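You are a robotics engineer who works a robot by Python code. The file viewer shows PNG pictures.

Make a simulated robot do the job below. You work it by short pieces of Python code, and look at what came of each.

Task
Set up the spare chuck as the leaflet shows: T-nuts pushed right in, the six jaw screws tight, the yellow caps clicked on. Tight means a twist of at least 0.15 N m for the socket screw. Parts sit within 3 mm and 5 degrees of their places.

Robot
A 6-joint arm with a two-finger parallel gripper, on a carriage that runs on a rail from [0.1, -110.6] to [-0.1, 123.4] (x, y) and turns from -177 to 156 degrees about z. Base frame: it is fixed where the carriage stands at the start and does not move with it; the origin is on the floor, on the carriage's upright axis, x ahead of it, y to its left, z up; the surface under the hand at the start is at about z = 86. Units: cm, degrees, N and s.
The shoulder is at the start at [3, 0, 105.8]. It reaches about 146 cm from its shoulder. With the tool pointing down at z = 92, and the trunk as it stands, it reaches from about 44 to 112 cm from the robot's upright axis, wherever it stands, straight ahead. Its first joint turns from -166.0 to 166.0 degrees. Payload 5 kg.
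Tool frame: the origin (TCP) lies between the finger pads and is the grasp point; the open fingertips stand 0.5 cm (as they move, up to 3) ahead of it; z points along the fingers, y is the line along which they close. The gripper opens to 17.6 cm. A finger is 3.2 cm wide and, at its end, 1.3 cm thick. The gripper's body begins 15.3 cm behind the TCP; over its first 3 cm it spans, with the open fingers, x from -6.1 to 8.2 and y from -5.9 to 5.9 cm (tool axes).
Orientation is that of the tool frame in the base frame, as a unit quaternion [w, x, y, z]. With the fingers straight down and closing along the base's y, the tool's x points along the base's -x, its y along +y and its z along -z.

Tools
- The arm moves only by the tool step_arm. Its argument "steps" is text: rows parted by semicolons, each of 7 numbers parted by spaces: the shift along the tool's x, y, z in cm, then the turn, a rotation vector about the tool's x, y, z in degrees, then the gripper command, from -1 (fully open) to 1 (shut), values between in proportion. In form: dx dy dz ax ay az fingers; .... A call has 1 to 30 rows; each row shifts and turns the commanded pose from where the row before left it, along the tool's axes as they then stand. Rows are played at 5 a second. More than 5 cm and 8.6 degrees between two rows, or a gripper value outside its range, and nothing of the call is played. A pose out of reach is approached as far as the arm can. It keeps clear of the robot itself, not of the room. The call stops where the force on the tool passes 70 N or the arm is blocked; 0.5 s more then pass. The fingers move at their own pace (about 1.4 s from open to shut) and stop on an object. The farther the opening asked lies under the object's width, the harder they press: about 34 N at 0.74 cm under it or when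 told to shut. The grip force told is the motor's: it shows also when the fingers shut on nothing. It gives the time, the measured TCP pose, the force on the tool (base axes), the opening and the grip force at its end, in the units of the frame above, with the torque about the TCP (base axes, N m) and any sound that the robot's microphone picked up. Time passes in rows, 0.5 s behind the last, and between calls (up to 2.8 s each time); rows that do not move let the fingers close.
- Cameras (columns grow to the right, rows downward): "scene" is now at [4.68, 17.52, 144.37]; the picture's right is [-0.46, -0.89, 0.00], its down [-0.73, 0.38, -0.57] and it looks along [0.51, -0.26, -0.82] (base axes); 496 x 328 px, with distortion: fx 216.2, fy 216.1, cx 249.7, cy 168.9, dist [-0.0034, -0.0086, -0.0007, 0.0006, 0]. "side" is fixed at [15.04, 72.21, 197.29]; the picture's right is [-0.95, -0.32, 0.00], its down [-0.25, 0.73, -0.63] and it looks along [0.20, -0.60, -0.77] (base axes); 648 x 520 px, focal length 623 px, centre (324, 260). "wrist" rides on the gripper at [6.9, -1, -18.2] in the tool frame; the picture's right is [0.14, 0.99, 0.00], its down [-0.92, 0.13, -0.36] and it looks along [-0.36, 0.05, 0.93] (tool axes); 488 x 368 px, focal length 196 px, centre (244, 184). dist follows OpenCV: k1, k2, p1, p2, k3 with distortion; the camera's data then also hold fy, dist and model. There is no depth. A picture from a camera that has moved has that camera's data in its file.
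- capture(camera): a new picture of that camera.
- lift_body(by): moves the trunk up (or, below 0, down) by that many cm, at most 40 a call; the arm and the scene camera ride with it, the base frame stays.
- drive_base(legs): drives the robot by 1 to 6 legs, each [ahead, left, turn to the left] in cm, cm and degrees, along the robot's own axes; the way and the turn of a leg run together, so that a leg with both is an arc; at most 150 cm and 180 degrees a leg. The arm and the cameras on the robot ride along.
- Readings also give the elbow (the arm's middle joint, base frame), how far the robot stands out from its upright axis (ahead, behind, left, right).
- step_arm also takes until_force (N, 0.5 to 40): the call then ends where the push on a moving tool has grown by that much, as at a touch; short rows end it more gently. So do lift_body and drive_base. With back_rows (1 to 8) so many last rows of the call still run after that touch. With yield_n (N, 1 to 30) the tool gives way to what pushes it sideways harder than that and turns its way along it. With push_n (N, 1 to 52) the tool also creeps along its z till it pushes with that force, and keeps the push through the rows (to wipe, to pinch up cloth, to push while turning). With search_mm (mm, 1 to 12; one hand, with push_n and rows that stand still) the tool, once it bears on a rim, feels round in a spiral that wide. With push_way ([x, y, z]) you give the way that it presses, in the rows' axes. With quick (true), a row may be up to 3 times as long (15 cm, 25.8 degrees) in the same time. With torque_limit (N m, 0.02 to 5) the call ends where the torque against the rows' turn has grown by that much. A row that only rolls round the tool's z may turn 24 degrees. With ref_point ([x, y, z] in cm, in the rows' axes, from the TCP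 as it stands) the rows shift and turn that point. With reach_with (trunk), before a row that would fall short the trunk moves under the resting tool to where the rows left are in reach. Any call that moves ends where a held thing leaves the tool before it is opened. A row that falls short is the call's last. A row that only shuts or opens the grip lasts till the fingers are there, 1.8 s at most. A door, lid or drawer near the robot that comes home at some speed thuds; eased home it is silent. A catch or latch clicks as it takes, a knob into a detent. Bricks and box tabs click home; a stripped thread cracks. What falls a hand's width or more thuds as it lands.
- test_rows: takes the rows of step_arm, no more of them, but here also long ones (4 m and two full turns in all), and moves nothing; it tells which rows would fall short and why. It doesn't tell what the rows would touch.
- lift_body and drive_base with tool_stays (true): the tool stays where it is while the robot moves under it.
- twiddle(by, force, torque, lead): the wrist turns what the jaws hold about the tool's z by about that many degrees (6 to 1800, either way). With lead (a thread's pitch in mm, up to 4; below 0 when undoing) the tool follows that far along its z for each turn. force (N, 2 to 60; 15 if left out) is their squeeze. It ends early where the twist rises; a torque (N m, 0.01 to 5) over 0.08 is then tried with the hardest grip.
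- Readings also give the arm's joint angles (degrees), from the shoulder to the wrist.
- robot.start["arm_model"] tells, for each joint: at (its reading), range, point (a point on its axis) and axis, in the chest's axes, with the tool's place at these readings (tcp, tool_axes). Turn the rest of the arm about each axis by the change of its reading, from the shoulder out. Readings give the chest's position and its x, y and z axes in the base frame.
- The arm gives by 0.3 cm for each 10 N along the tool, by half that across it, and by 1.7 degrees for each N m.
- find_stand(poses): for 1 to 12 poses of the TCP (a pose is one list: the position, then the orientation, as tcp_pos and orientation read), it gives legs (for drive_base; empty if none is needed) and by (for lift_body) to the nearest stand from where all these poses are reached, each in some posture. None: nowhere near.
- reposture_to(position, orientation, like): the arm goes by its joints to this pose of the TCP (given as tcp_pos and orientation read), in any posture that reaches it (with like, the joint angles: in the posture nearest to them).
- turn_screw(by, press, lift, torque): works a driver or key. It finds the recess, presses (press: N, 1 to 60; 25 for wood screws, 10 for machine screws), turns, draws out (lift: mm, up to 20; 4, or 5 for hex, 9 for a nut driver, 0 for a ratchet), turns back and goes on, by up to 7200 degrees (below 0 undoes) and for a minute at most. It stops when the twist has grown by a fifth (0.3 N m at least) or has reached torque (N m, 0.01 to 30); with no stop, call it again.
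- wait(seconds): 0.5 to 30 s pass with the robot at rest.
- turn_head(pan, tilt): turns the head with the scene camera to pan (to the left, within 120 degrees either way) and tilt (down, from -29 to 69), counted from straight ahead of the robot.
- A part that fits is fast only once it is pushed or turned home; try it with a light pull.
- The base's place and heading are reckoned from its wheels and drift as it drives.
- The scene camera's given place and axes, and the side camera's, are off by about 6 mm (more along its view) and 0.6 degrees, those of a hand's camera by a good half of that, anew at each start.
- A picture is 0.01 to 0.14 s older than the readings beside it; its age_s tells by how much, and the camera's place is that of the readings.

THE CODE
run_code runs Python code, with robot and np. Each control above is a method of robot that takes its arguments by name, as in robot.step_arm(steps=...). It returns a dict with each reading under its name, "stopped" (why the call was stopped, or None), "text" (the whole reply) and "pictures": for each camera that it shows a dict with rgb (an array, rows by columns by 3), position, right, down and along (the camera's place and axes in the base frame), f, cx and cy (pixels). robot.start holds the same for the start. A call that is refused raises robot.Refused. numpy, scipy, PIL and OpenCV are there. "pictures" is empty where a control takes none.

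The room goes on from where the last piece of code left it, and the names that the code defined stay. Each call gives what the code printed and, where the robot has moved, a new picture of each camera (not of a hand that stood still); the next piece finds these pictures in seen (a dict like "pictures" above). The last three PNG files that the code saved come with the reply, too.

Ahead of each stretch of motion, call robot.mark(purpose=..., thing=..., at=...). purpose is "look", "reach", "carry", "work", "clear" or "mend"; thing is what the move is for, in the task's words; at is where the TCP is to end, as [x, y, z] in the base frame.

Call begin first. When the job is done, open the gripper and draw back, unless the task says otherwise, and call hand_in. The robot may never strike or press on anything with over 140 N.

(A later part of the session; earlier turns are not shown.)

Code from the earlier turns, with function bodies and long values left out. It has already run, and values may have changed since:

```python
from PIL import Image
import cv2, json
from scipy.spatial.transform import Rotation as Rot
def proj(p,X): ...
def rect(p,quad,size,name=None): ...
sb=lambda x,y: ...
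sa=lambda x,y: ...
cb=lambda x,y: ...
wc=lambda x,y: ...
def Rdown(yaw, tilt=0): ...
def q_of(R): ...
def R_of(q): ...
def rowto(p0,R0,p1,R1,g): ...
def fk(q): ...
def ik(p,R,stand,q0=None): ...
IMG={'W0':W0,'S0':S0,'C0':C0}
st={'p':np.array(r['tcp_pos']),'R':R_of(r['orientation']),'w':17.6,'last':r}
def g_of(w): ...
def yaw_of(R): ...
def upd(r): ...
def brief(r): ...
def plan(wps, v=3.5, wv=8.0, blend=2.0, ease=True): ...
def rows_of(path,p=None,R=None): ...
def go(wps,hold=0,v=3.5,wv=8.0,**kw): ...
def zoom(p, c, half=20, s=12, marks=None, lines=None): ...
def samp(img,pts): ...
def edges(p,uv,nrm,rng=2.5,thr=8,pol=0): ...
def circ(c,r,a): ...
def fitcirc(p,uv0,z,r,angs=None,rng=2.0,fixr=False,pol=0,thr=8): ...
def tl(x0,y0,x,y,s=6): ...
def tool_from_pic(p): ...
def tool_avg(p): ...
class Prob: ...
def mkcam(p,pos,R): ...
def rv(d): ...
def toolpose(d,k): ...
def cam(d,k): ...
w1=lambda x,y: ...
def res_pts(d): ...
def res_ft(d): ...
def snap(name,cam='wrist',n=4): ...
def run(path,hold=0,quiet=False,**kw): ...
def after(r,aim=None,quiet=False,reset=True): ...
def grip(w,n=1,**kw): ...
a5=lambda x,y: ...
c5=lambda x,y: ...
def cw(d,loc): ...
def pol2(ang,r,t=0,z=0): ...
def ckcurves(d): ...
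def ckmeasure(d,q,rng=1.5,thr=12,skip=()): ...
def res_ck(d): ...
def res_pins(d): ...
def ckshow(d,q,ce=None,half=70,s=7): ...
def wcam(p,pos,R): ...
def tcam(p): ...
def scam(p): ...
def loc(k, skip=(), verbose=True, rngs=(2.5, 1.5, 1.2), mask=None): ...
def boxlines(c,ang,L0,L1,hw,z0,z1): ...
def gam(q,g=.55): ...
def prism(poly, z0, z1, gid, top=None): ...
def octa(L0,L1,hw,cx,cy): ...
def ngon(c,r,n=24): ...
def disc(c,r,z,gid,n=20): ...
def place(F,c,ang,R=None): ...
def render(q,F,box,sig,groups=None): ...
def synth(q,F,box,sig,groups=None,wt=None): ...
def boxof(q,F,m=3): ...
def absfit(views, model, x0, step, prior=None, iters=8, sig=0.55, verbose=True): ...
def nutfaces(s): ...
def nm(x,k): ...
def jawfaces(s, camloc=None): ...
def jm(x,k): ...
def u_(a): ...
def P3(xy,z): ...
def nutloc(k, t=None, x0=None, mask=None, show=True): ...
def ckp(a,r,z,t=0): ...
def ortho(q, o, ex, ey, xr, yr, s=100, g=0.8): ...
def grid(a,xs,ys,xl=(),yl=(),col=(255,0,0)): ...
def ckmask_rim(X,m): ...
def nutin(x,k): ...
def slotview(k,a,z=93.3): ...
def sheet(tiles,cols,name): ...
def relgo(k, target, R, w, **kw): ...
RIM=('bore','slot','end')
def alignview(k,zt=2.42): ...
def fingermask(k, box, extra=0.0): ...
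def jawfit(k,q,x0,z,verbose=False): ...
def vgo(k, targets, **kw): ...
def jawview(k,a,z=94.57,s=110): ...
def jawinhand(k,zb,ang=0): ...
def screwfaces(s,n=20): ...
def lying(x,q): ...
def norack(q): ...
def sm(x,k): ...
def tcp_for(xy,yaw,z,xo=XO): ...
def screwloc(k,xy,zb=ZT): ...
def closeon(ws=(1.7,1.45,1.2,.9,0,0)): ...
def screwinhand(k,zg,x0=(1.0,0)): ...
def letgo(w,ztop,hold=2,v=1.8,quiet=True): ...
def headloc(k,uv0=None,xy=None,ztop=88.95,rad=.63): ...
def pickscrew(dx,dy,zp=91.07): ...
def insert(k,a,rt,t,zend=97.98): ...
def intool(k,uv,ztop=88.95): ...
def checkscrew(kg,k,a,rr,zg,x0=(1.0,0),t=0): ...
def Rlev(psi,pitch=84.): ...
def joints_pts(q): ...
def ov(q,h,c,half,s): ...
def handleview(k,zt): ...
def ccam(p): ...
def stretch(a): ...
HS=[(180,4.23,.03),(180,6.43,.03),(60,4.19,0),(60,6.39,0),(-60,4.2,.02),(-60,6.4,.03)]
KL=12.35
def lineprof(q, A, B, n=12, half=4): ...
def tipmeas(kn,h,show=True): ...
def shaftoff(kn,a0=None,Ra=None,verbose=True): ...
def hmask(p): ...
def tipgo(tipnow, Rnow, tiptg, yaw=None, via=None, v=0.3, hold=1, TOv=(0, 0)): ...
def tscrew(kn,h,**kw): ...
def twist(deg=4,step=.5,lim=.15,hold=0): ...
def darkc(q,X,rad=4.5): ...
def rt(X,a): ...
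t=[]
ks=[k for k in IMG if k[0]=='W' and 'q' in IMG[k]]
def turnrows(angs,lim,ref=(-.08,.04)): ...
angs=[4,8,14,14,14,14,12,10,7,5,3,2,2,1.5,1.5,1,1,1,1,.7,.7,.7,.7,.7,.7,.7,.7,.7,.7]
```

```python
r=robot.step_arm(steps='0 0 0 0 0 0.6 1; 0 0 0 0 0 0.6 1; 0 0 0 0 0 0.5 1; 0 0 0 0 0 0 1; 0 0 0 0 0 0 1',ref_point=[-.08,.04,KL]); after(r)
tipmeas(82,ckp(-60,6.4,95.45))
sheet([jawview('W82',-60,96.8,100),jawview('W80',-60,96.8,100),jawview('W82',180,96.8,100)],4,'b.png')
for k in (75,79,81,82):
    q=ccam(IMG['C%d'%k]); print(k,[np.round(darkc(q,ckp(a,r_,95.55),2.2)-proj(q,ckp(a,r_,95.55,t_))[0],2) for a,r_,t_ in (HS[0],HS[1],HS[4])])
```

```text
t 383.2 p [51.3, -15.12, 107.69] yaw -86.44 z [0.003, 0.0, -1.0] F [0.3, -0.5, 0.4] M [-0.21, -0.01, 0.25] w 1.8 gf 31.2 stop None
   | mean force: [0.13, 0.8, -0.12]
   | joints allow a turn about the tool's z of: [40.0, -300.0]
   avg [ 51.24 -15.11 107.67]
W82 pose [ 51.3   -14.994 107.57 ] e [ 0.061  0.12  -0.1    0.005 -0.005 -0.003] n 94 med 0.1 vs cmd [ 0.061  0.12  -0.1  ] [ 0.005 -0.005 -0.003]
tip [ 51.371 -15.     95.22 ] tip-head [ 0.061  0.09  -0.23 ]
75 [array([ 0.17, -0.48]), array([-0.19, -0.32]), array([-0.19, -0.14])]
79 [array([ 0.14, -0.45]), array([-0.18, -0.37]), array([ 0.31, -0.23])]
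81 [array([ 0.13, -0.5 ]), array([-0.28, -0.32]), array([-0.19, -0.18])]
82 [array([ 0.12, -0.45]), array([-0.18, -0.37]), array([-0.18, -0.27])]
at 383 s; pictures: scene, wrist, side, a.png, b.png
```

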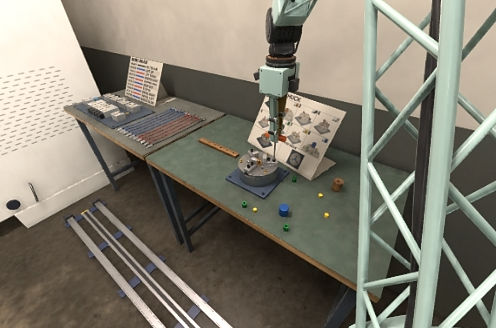

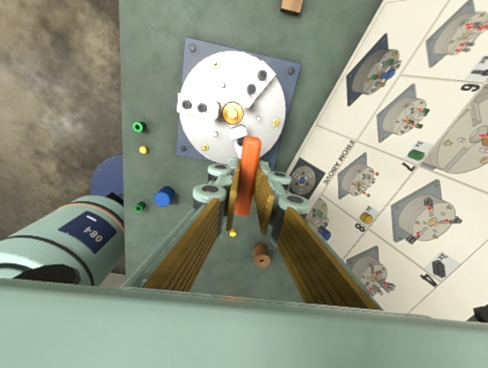

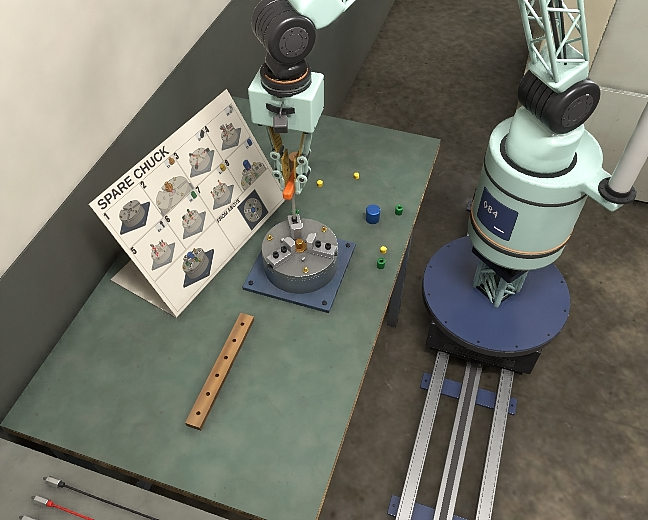

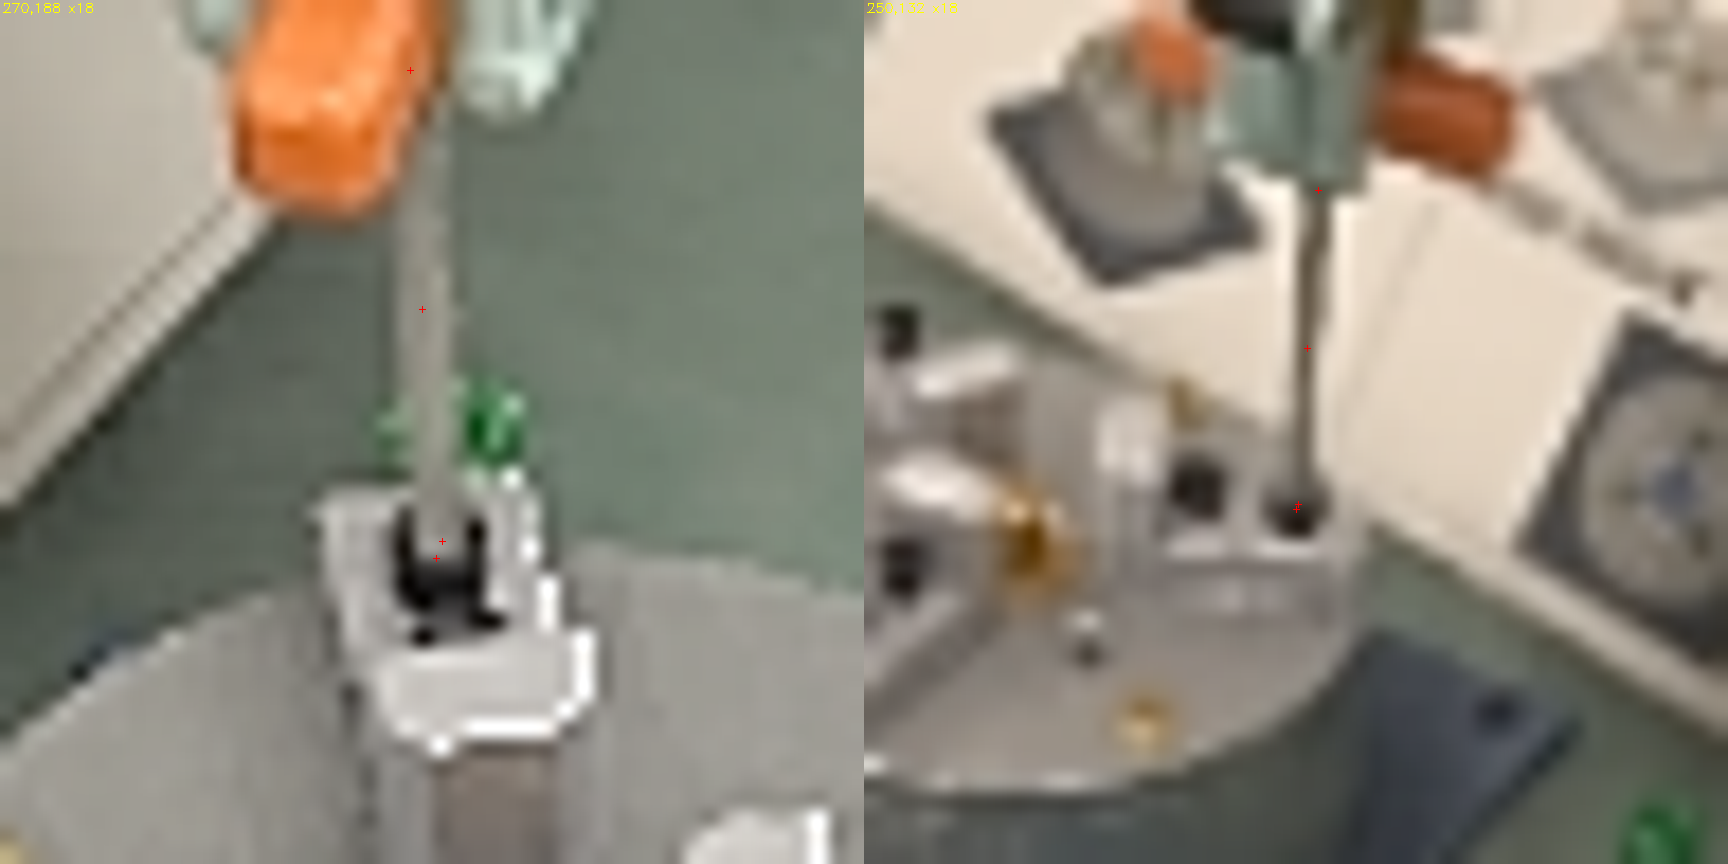

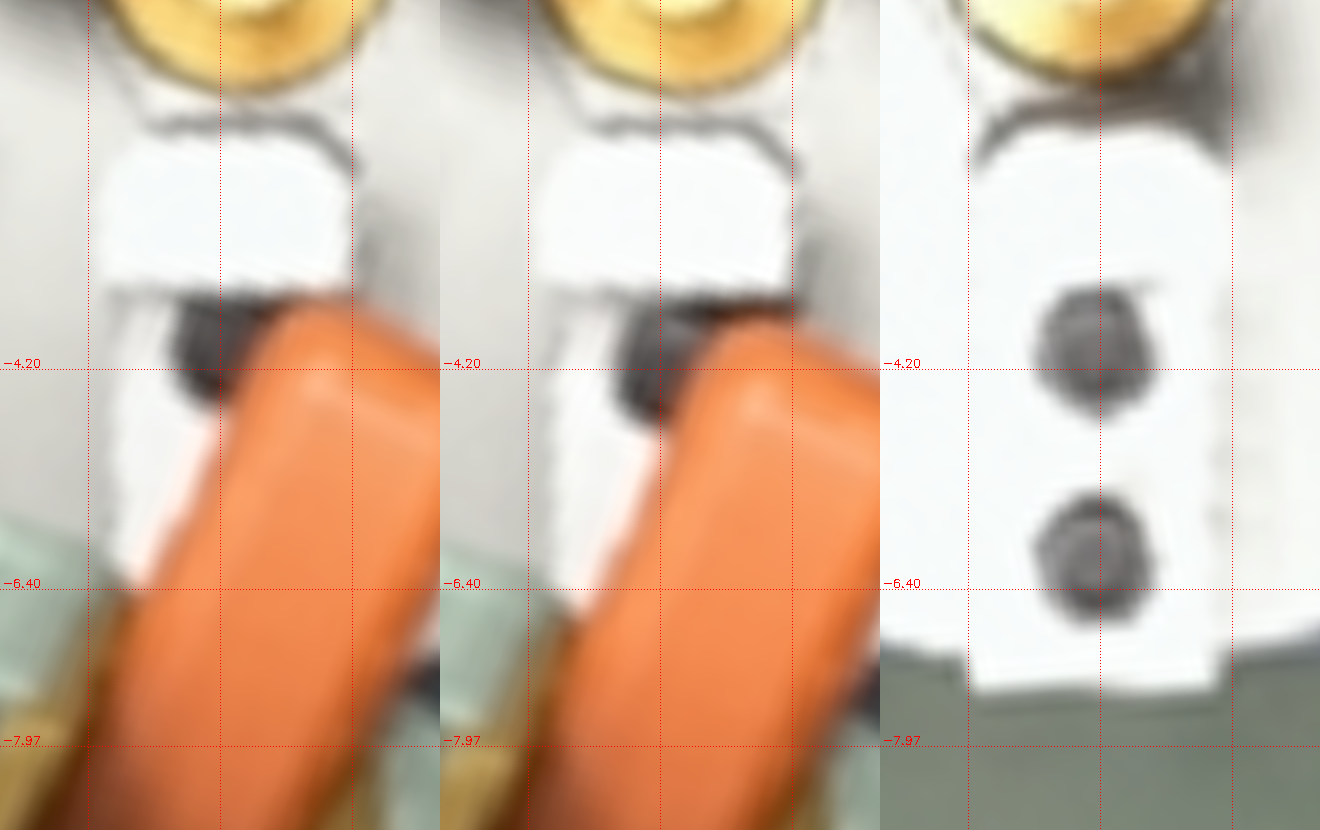

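```python
h=ckp(-60,4.19,95.9,.04)
robot.mark(purpose='carry',thing='hex key to the second jaw screw',at=[float(x) for x in h+[0,0,KL+.55]])
Rn=Rdown(yaw_of(st['R'])+2.0); p0=st['p'].copy(); ui=u_(120)
r=go([(p0-.07*ui+[0,0,.05],Rn,None,.1),(p0-.07*ui+[0,0,1.1],None,None,.6),(p0+.9*ui+[0,0,1.5],None,None,.7),(p0+2.12*ui+[0,0,1.27],None,None,.6)],wv=2,hold=1)
tipmeas(83,h); shaftoff(83)
```

```text
t 385.7 p [49.98, -13.2, 108.82] yaw -84.65 z [-0.001, 0.001, -1.0] F [-0.4, 0.5, -0.3] M [0.01, 0.04, 0.03] w 1.8 gf 31.0 stop None
   | joints allow a turn about the tool's z of: [40.0, -300.0]
   aim [ 50.18 -13.28 108.94] err [-0.2   0.08 -0.12] [-0.01  0.12 -0.15] [ 0.08  0.08 -0.15] [ 0.1   0.12 -0.13]
W83 pose [ 50.245 -13.125 108.819] e [ 0.172  0.053  0.016  0.008 -0.005 -0.002] n 84 med 0.09 vs cmd [ 0.067  0.154 -0.121] [ 0.096  0.095 -0.137]
tip [ 50.276 -13.119  96.468] tip-head [0.037 0.036 0.568]
83 scene [ 0.07  0.12  0.03 -0.08] side [-0.43  0.01  0.2 ] world off [0.187 0.089] tool [ 0.071  0.194 -0.   ] tip [ 50.411 -13.015  96.469]
at 386 s; pictures: scene, wrist, side, a.png
```

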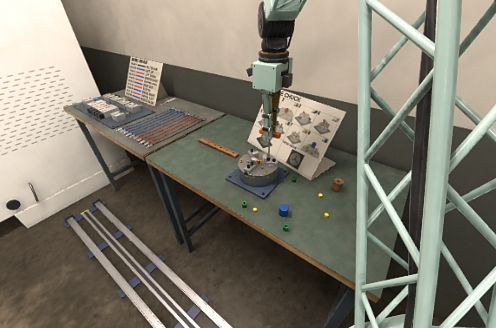

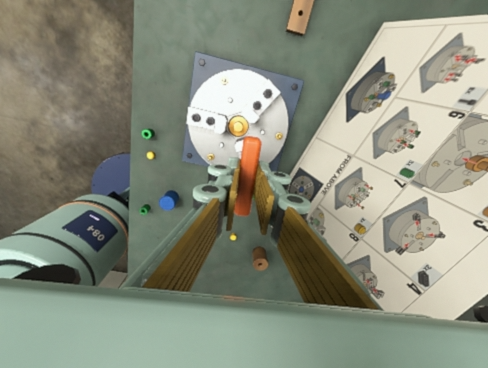

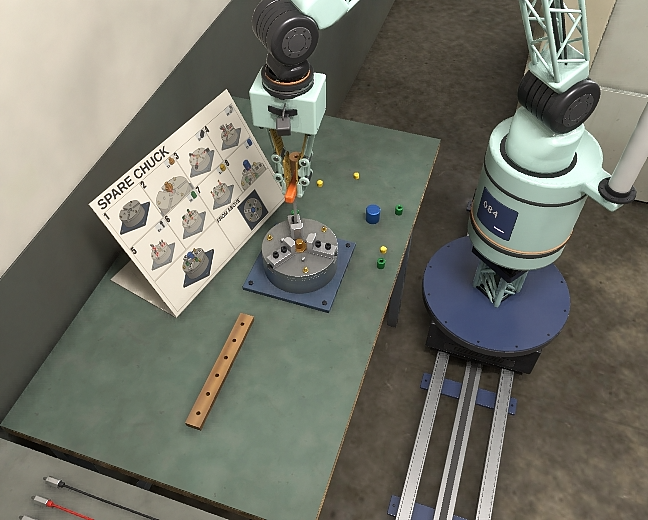

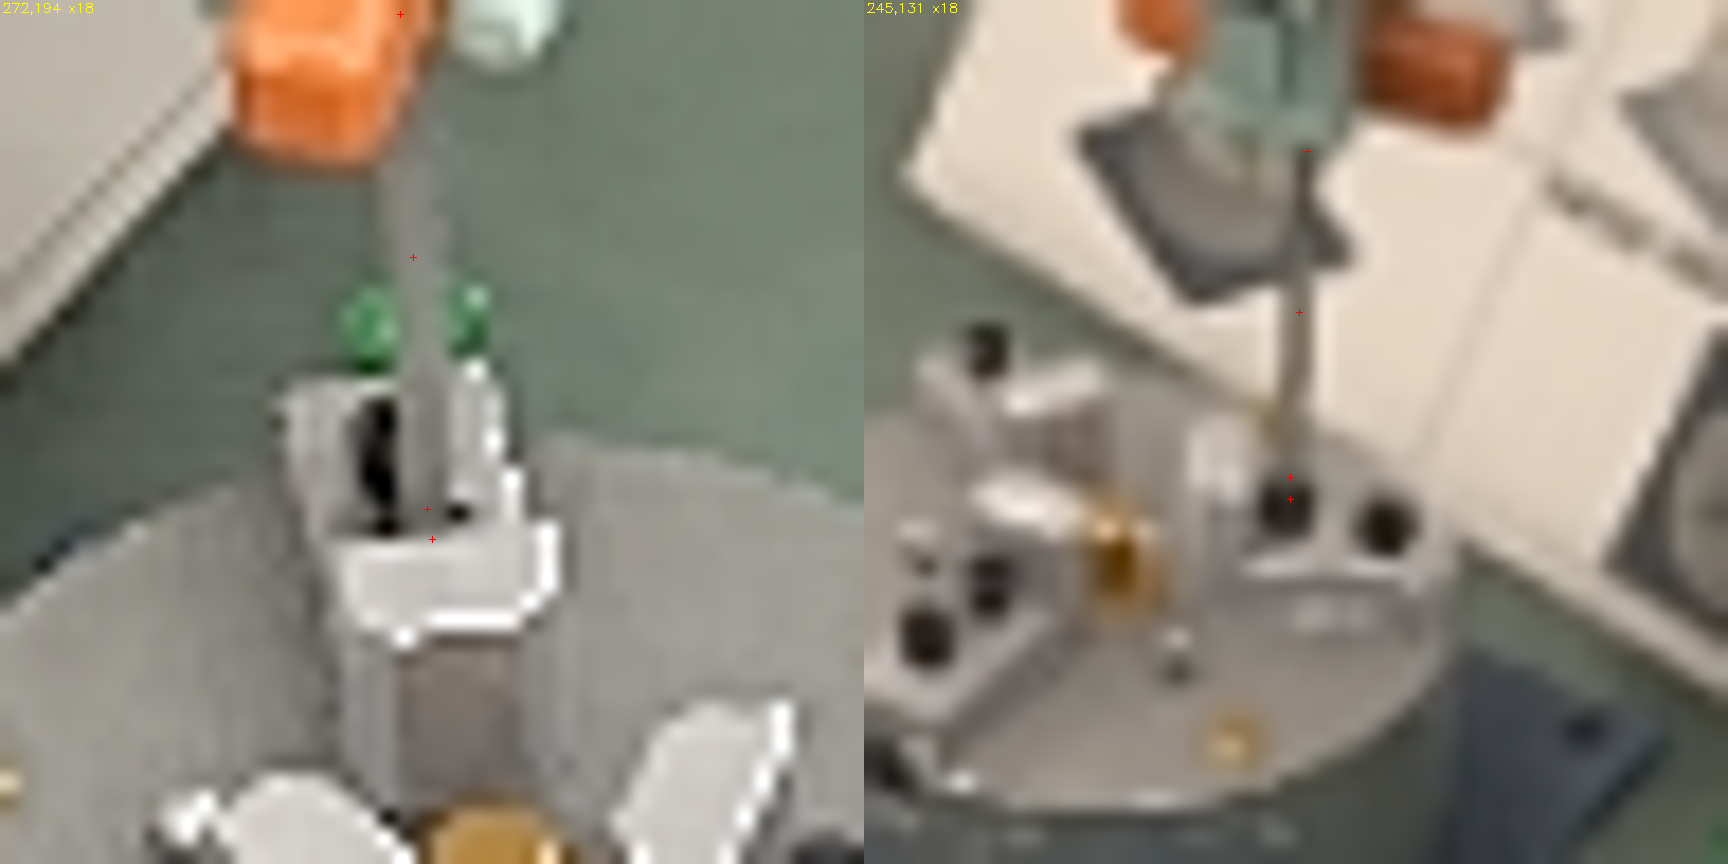

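```python
robot.mark(purpose='work',thing='second jaw screw, with the hex key',at=[float(x) for x in h+[0,0,KL-.7]])
r=tscrew(84,h)
```

```text
{'stopped': None, 'clock': 433.4, 'tcp_pos': [50.24, -13.31, 108.59], 'orientation': [-0.005, 0.739, 0.674, 0.003], 'wrist_force': [-0.5, -0.1, -0.8], 'moment': [-0.01, 0.02, -0.02], 'width': 1.8, 'grasp_force': 30.8, 'joint angles': [8.9, 21.6, 0.0, 102.6, 0.5, 55.4, 140.7], 'turned': 111.0}
[]
lean [0.669 0.073 0.001] yaw -95.13767026022619
W84 pose [ 50.315 -13.203 108.533] e [ 0.096  0.083  0.003  0.007 -0.004 -0.002] n 85 med 0.08 vs cmd [0.096 0.083 0.003] [ 0.007 -0.004 -0.002]
tip [ 50.349 -13.082  96.183] tip-head [0.109 0.074 0.283]
84 scene [ 0.07  0.03  0.01 -0.09] side [0.   0.06 0.48] world off [-0.031 -0.001] tool [-0.004 -0.031  0.   ] tip [ 50.27  -13.059  96.183]
at 433 s; pictures: scene, wrist, side, a.png
```

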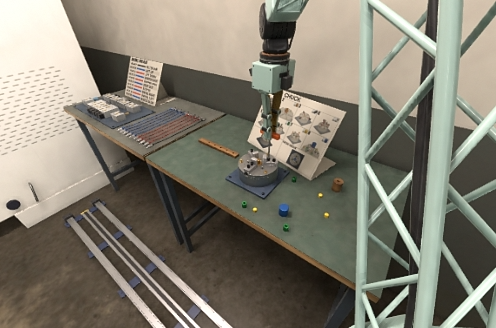

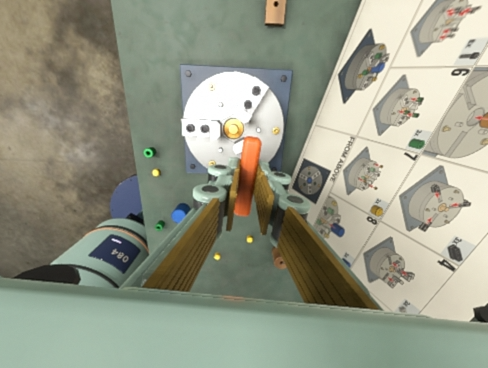

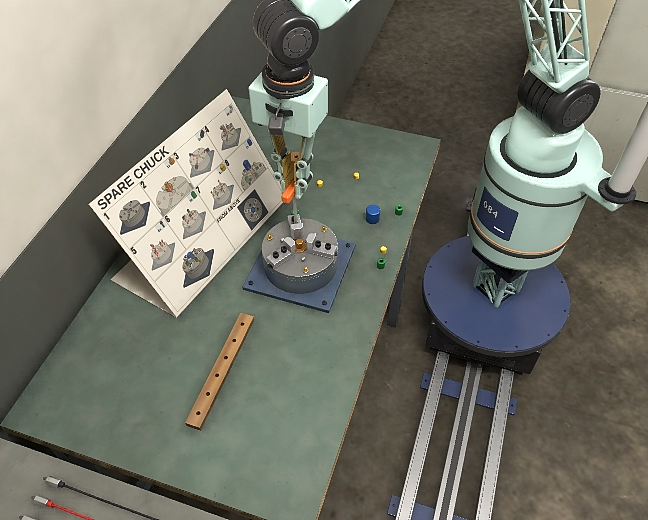

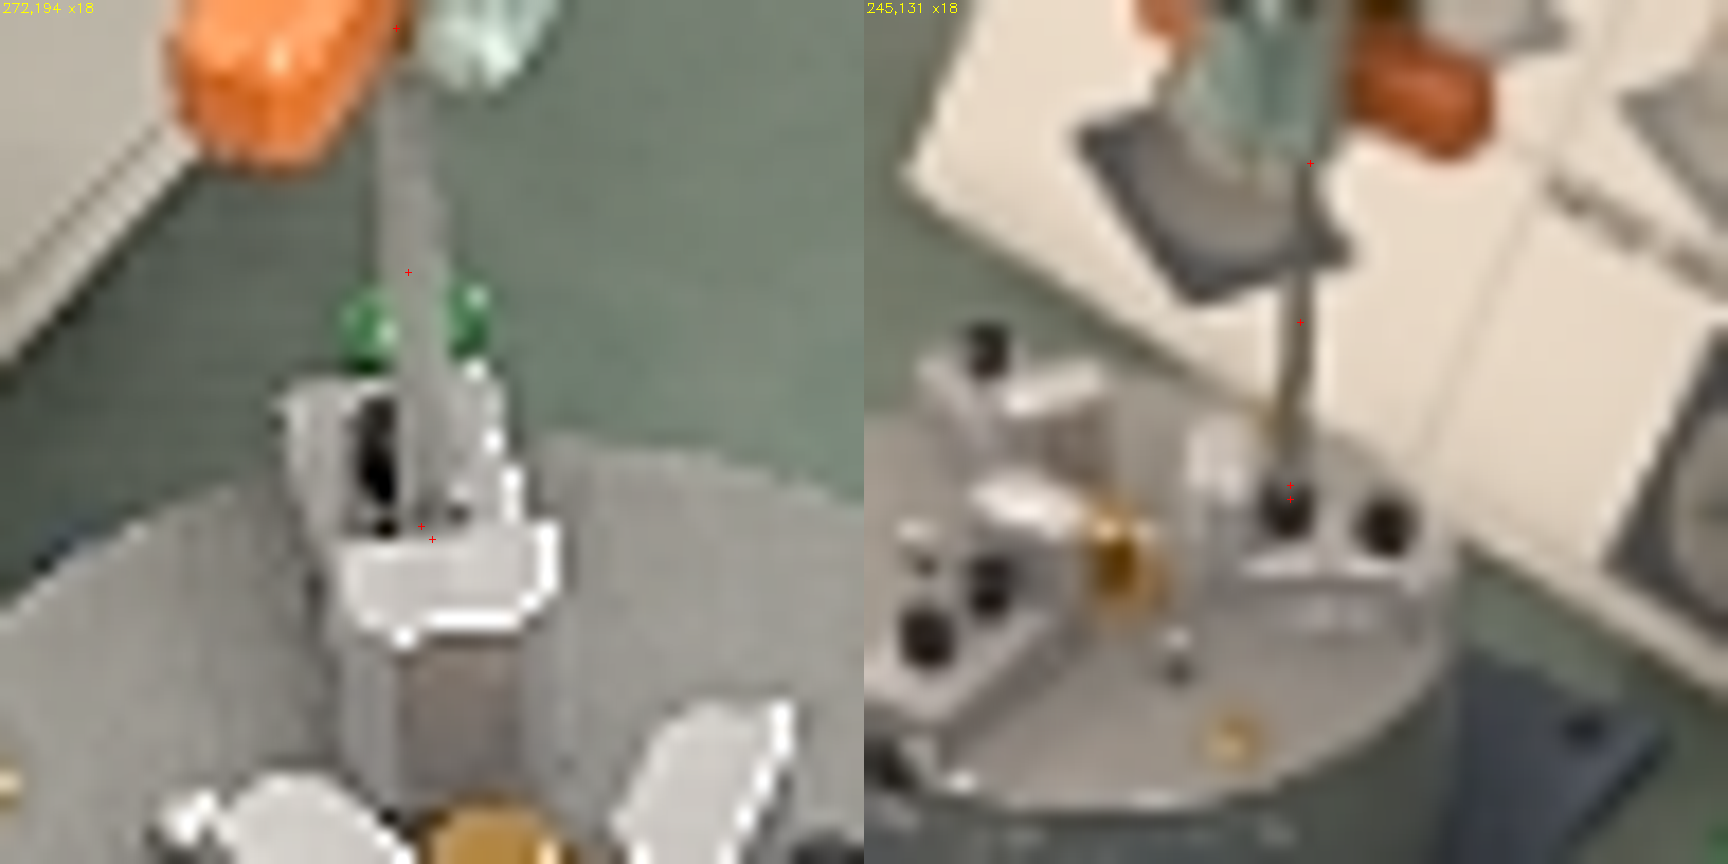

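```python
def upright(kn,dz=.15,dxy=(0,0)):
    a0,Ra=IMG['W%d'%kn]['T']; tp=a0+Ra.apply([0,0,KL])
    return tipgo(tp,Ra,tp+[dxy[0],dxy[1],dz],v=.15,hold=0)
r=upright(84,.18)
tipmeas(85,h)
r=tscrew(86,h)
```

```text
t 434.1 p [50.16, -13.05, 108.75] yaw -94.46 z [-0.003, -0.003, -1.0] F [0.2, -1.2, -0.5] M [-0.01, 0.02, 0.0] w 1.8 gf 31.0 stop None
   | joints allow a turn about the tool's z of: [30.0, -310.0]
   aim [ 50.3  -13.06 108.71] err [-0.14  0.01  0.04] [-0.14  0.02  0.19] [-0.15  0.17  0.68] [-0.08  0.17  0.53]
W85 pose [ 50.305 -13.04  108.764] e [ 0.146  0.001 -0.061  0.001 -0.005 -0.001] n 86 med 0.09 vs cmd [0.005 0.017 0.05 ] [-0.117  0.165  0.605]
tip [ 50.318 -13.09   96.414] tip-head [0.079 0.066 0.514]
{'stopped': None, 'clock': 489.2, 'tcp_pos': [50.09, -13.23, 108.23], 'orientation': [-0.003, 0.674, 0.739, 0.001], 'wrist_force': [-0.1, -0.7, -0.1], 'moment': [-0.01, -0.03, 0.0], 'width': 1.8, 'grasp_force': 31.0, 'joint angles': [8.8, 21.9, 0.0, 102.5, 0.4, 55.5, 130.5], 'turned': 848.0}
[]
lean [0.317 0.212 0.001] yaw -84.69234800206489
W86 pose [ 50.213 -13.163 108.25 ] e [ 0.138  0.059  0.027  0.009 -0.004 -0.002] n 85 med 0.09 vs cmd [0.138 0.059 0.027] [ 0.009 -0.004 -0.002]
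tip [ 50.22  -13.108  95.9  ] tip-head [-0.02   0.047 -0.   ]
86 scene [ 0.14  0.04  0.03 -0.08] side [-0.06 -0.01  0.28] world off [0.03  0.018] tool [ 0.016  0.032 -0.   ] tip [ 50.198 -13.075  95.9  ]
at 489 s; pictures: scene, wrist, side, a.png
```

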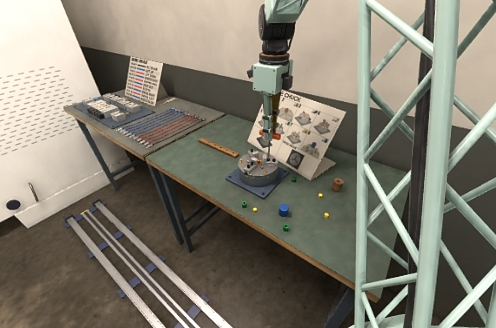

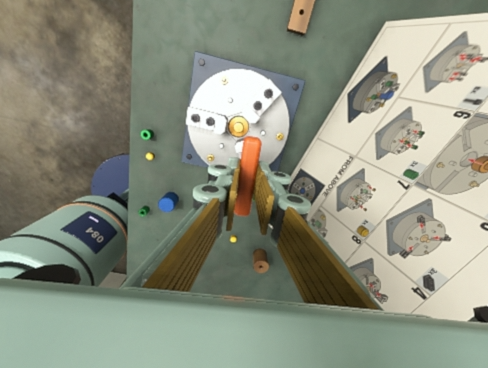

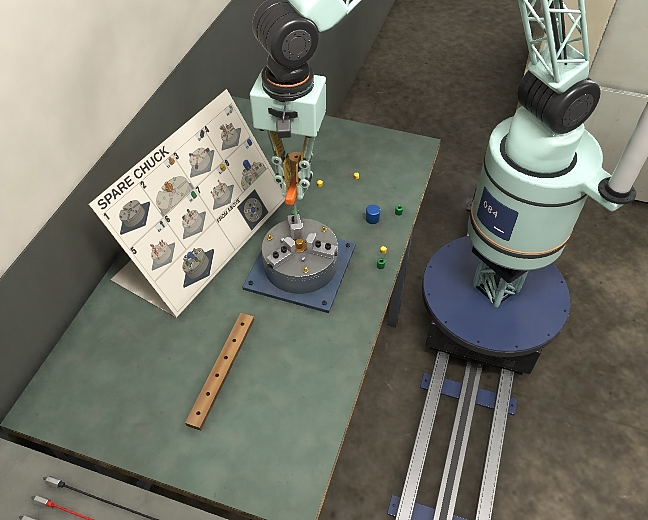

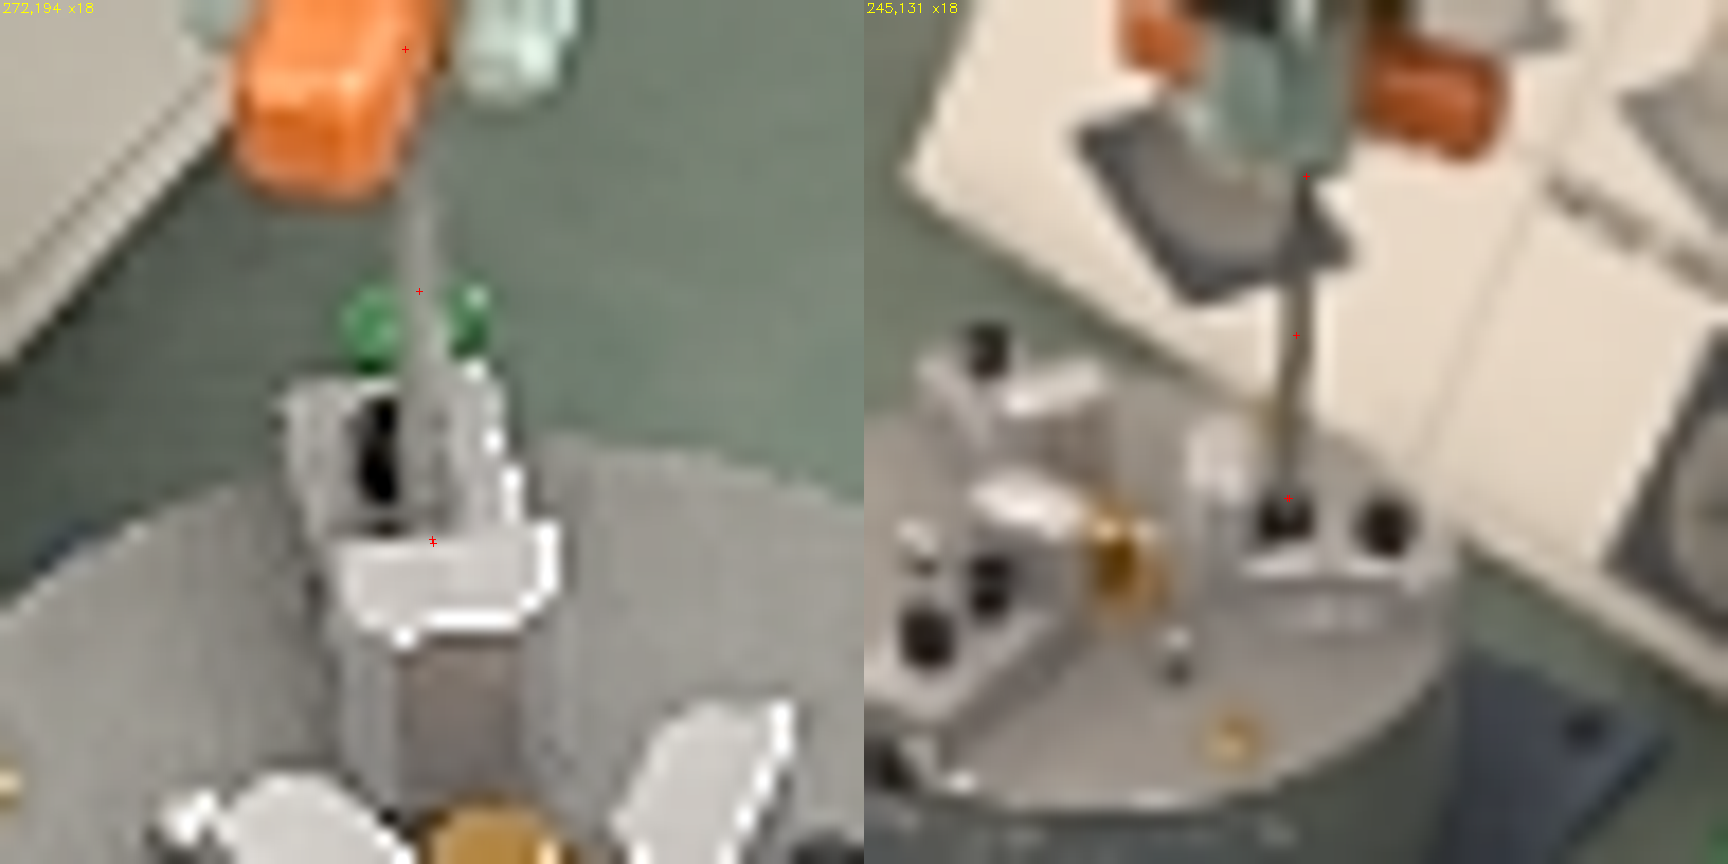

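```python
r=upright(86,.15)
r=tscrew(87,h)
```

```text
t 490.0 p [50.05, -13.04, 108.35] yaw -84.65 z [0.003, -0.003, -1.0] F [0.1, -0.1, -0.8] M [-0.08, 0.0, 0.0] w 1.8 gf 31.1 stop None
   | joints allow a turn about the tool's z of: [40.0, -300.0]
   aim [ 50.17 -13.09 108.4 ] err [-0.12  0.05 -0.05] [ 0.04  0.08 -0.03] [-0.15 -0.17  0.05] [-0.19 -0.04 -0.02]
{'stopped': 'the twist has grown', 'clock': 523.3, 'tcp_pos': [50.12, -13.11, 107.48], 'orientation': [0.0, -0.689, 0.724, -0.001], 'wrist_force': [-0.9, -0.3, 0.9], 'moment': [-0.03, -0.03, 0.02], 'width': 1.8, 'grasp_force': 30.8, 'joint angles': [8.6, 22.2, 0.0, 102.9, -0.2, 54.9, -40.8], 'turned': 224.0}
[]
lean [-0.108 -0.093  0.   ] yaw 87.13786748683698
W87 pose [ 50.193 -13.252 107.409] e [ 0.072 -0.161 -0.122 -0.007 -0.004 -0.001] n 60 med 0.11 vs cmd [ 0.072 -0.161 -0.122] [-0.007 -0.004 -0.001]
tip [ 50.165 -13.254  95.059] tip-head [-0.074 -0.098 -0.841]
87 scene [ 0.12 -0.1  -0.19 -0.23] side [-0.13 -0.1   0.4 ] world off [0.031 0.225] tool [-0.227 -0.02  -0.   ] tip [ 50.246 -13.051  95.06 ]
at 523 s; pictures: scene, wrist, side, a.png
```

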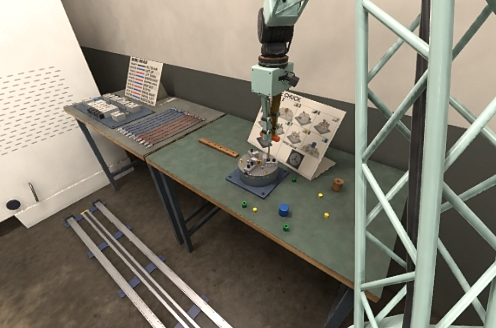

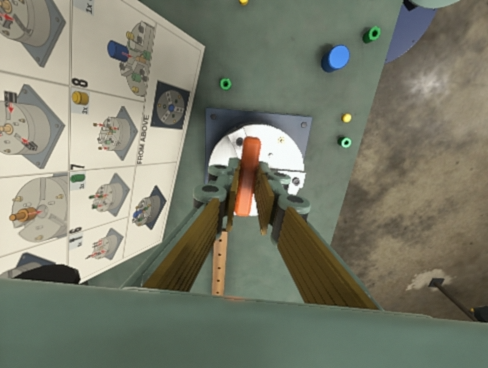

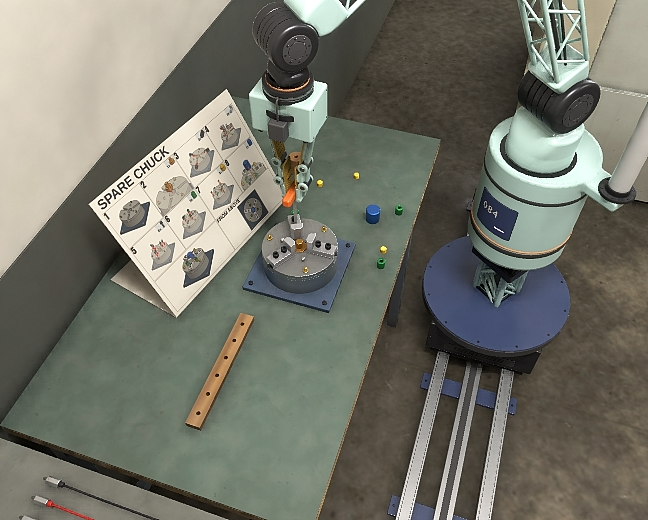

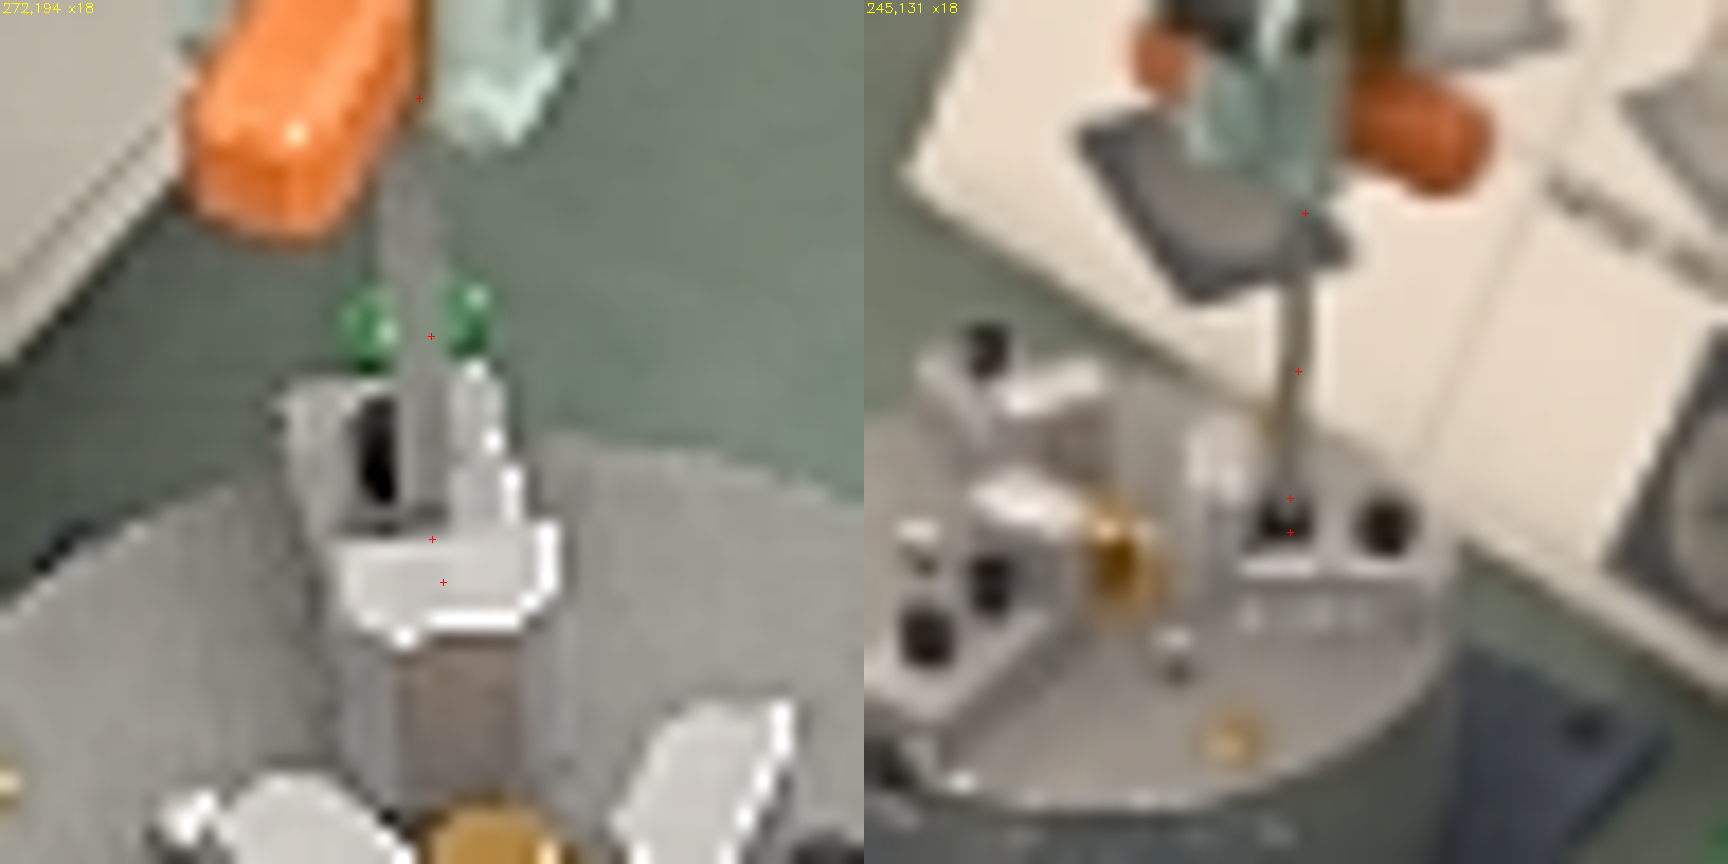

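```python
def proof(d):
    r=robot.step_arm(steps='; '.join(['0 0 0 0 0 %.2f 1'%(d/3)]*3+['0 0 0 0 0 0 1']*2),ref_point=[-.08,.04,KL]); after(r); print([l for l in r['text'].split('\n') if l.split(':')[0] not in r]); return r
r=proof(2.0)
```

```text
t 524.5 p [50.11, -13.12, 107.48] yaw 85.06 z [0.003, -0.003, -1.0] F [0.4, -0.2, -0.3] M [0.0, 0.02, -0.02] w 1.8 gf 31.6 stop None
   | mean force: [0.54, 0.1, -0.09]
   | joints allow a turn about the tool's z of: [210.0, -130.0]
   avg [ 50.13 -13.1  107.52]
[]
at 525 s; pictures: scene, wrist, side
```

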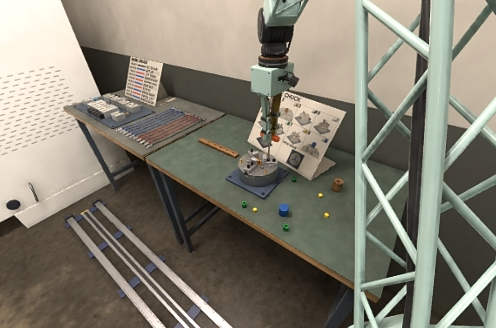

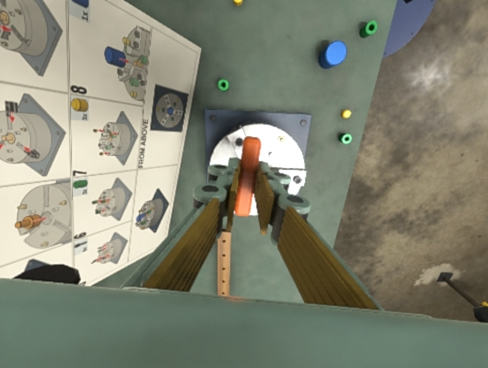

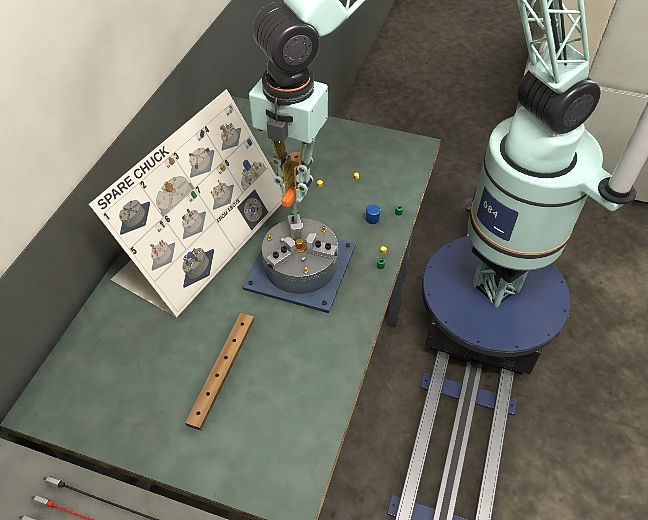

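```python
r=turnrows([.8]*30,.25)
```

```text
turn stopped in row 16: the torque grew by the amount asked; the commanded pose is now the measured one M [-0.04, 0.05, 0.18] F [-0.1, 0.1, -0.6] yaw 85.0137843390976 -> 73.98983385959167 p [ 50.162 -13.207 107.567] []
at 528 s; pictures: scene, wrist, side
```

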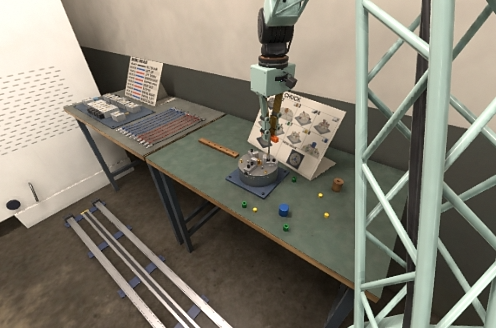

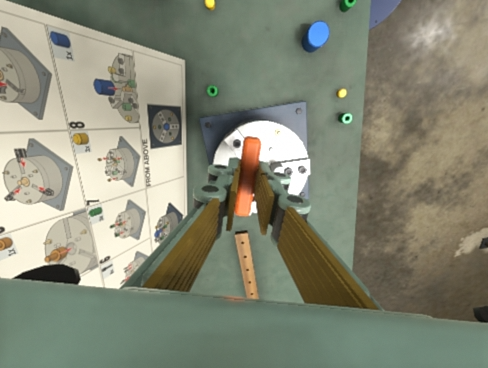

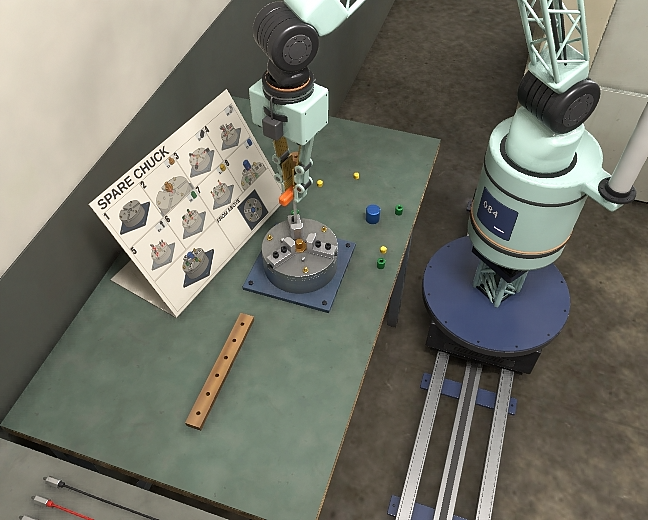

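```python
TO=np.array([-.10,0.])
def nextscrew(kn,hnow,h,yaw,zc=97.7,bias=(0,0),v=2.0,zup=.6):
    # the tip is in the socket at hnow; keep the command frame tied to the last located pose
    o=np.array([TO[0],TO[1],KL]); W=snap('W%d'%kn); a0,Ra=loc('W%d'%kn,skip=RIM); tp=a0+Ra.apply(o); print('tip now',tp)
    st['p']=a0.copy(); st['R']=Ra; y0=yaw_of(Ra); R1=Rdown(y0+1.5); Rn=Rdown(yaw)
    tg=np.array([h[0]+bias[0],h[1]+bias[1],h[2]+zup]); d=np.r_[tg[:2]-tp[:2],0]; L=np.linalg.norm(d)
    path=plan([(a0+[0,0,.03],Ra*Rot.from_euler('z',-1.5,degrees=True),None,.1),(P3(tp,96.2)-R1.apply(o),R1,None,.8)],wv=2,ease=False)
    n=max(int(np.ceil(abs(yaw-y0)/8.0/.8)),int(np.ceil(L/v/.7)),4)+1
    s=np.linspace(0,1,n+1)[1:]; s=.5*(s*s*(3-2*s))+.5*s
    if zc>96.7: path.append((P3(tp,zc-.35)-R1.apply(o),R1,0))
    for x in s:
        R=Rdown(y0+1.5+(yaw-y0-1.5)*x); z=zc-.3*(2*x-1)**2 if zc>96.7 else zc
        path.append((P3(tp+d*x,z)-R.apply(o),R,0))
    if zc>96.7: path.append((P3(tg,(zc-.3+tg[2])/2-.1)-Rn.apply(o),Rn,0))
    path.append((tg-Rn.apply(o),Rn,0))
    return run(path,hold=1)
h=ckp(60,4.21,95.9,0.0)
robot.mark(purpose='carry',thing='hex key to the third jaw screw',at=[float(x) for x in h+[0,0,KL+.6]])
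r=nextscrew(88,None,h,135,bias=-.05*u_(60)[:2])
tipmeas(89,h)
```

```text
W88 pose [ 50.195 -13.268 107.489] e [ 0.033 -0.061 -0.078 -0.009 -0.002 -0.   ] n 60 med 0.09 vs cmd [ 0.033 -0.061 -0.078] [-0.009 -0.002 -0.   ]
tip now [ 50.243 -13.174  95.139]
t 531.8 p [50.14, -5.97, 108.81] yaw 134.82 z [0.003, 0.003, -1.0] F [0.3, 0.2, -1.1] M [0.03, -0.03, 0.0] w 1.8 gf 30.9 stop None
   | joints allow a turn about the tool's z of: [250.0, -80.0]
   aim [ 50.26  -6.02 108.85] err [-0.12  0.05 -0.04] [-0.14  0.05  0.01] [ 0.17 -0.19 -0.18] [-0.   -0.23 -0.23]
W89 pose [ 50.203  -6.017 108.861] e [ 0.07  -0.049  0.027 -0.01  -0.002  0.002] n 74 med 0.11 vs cmd [-0.058 -0.002  0.011] [ 0.073 -0.216 -0.202]
tip [50.179 -5.931 96.511] tip-head [-0.036 -0.03   0.611]
at 532 s; pictures: scene, wrist, side, a.png
```

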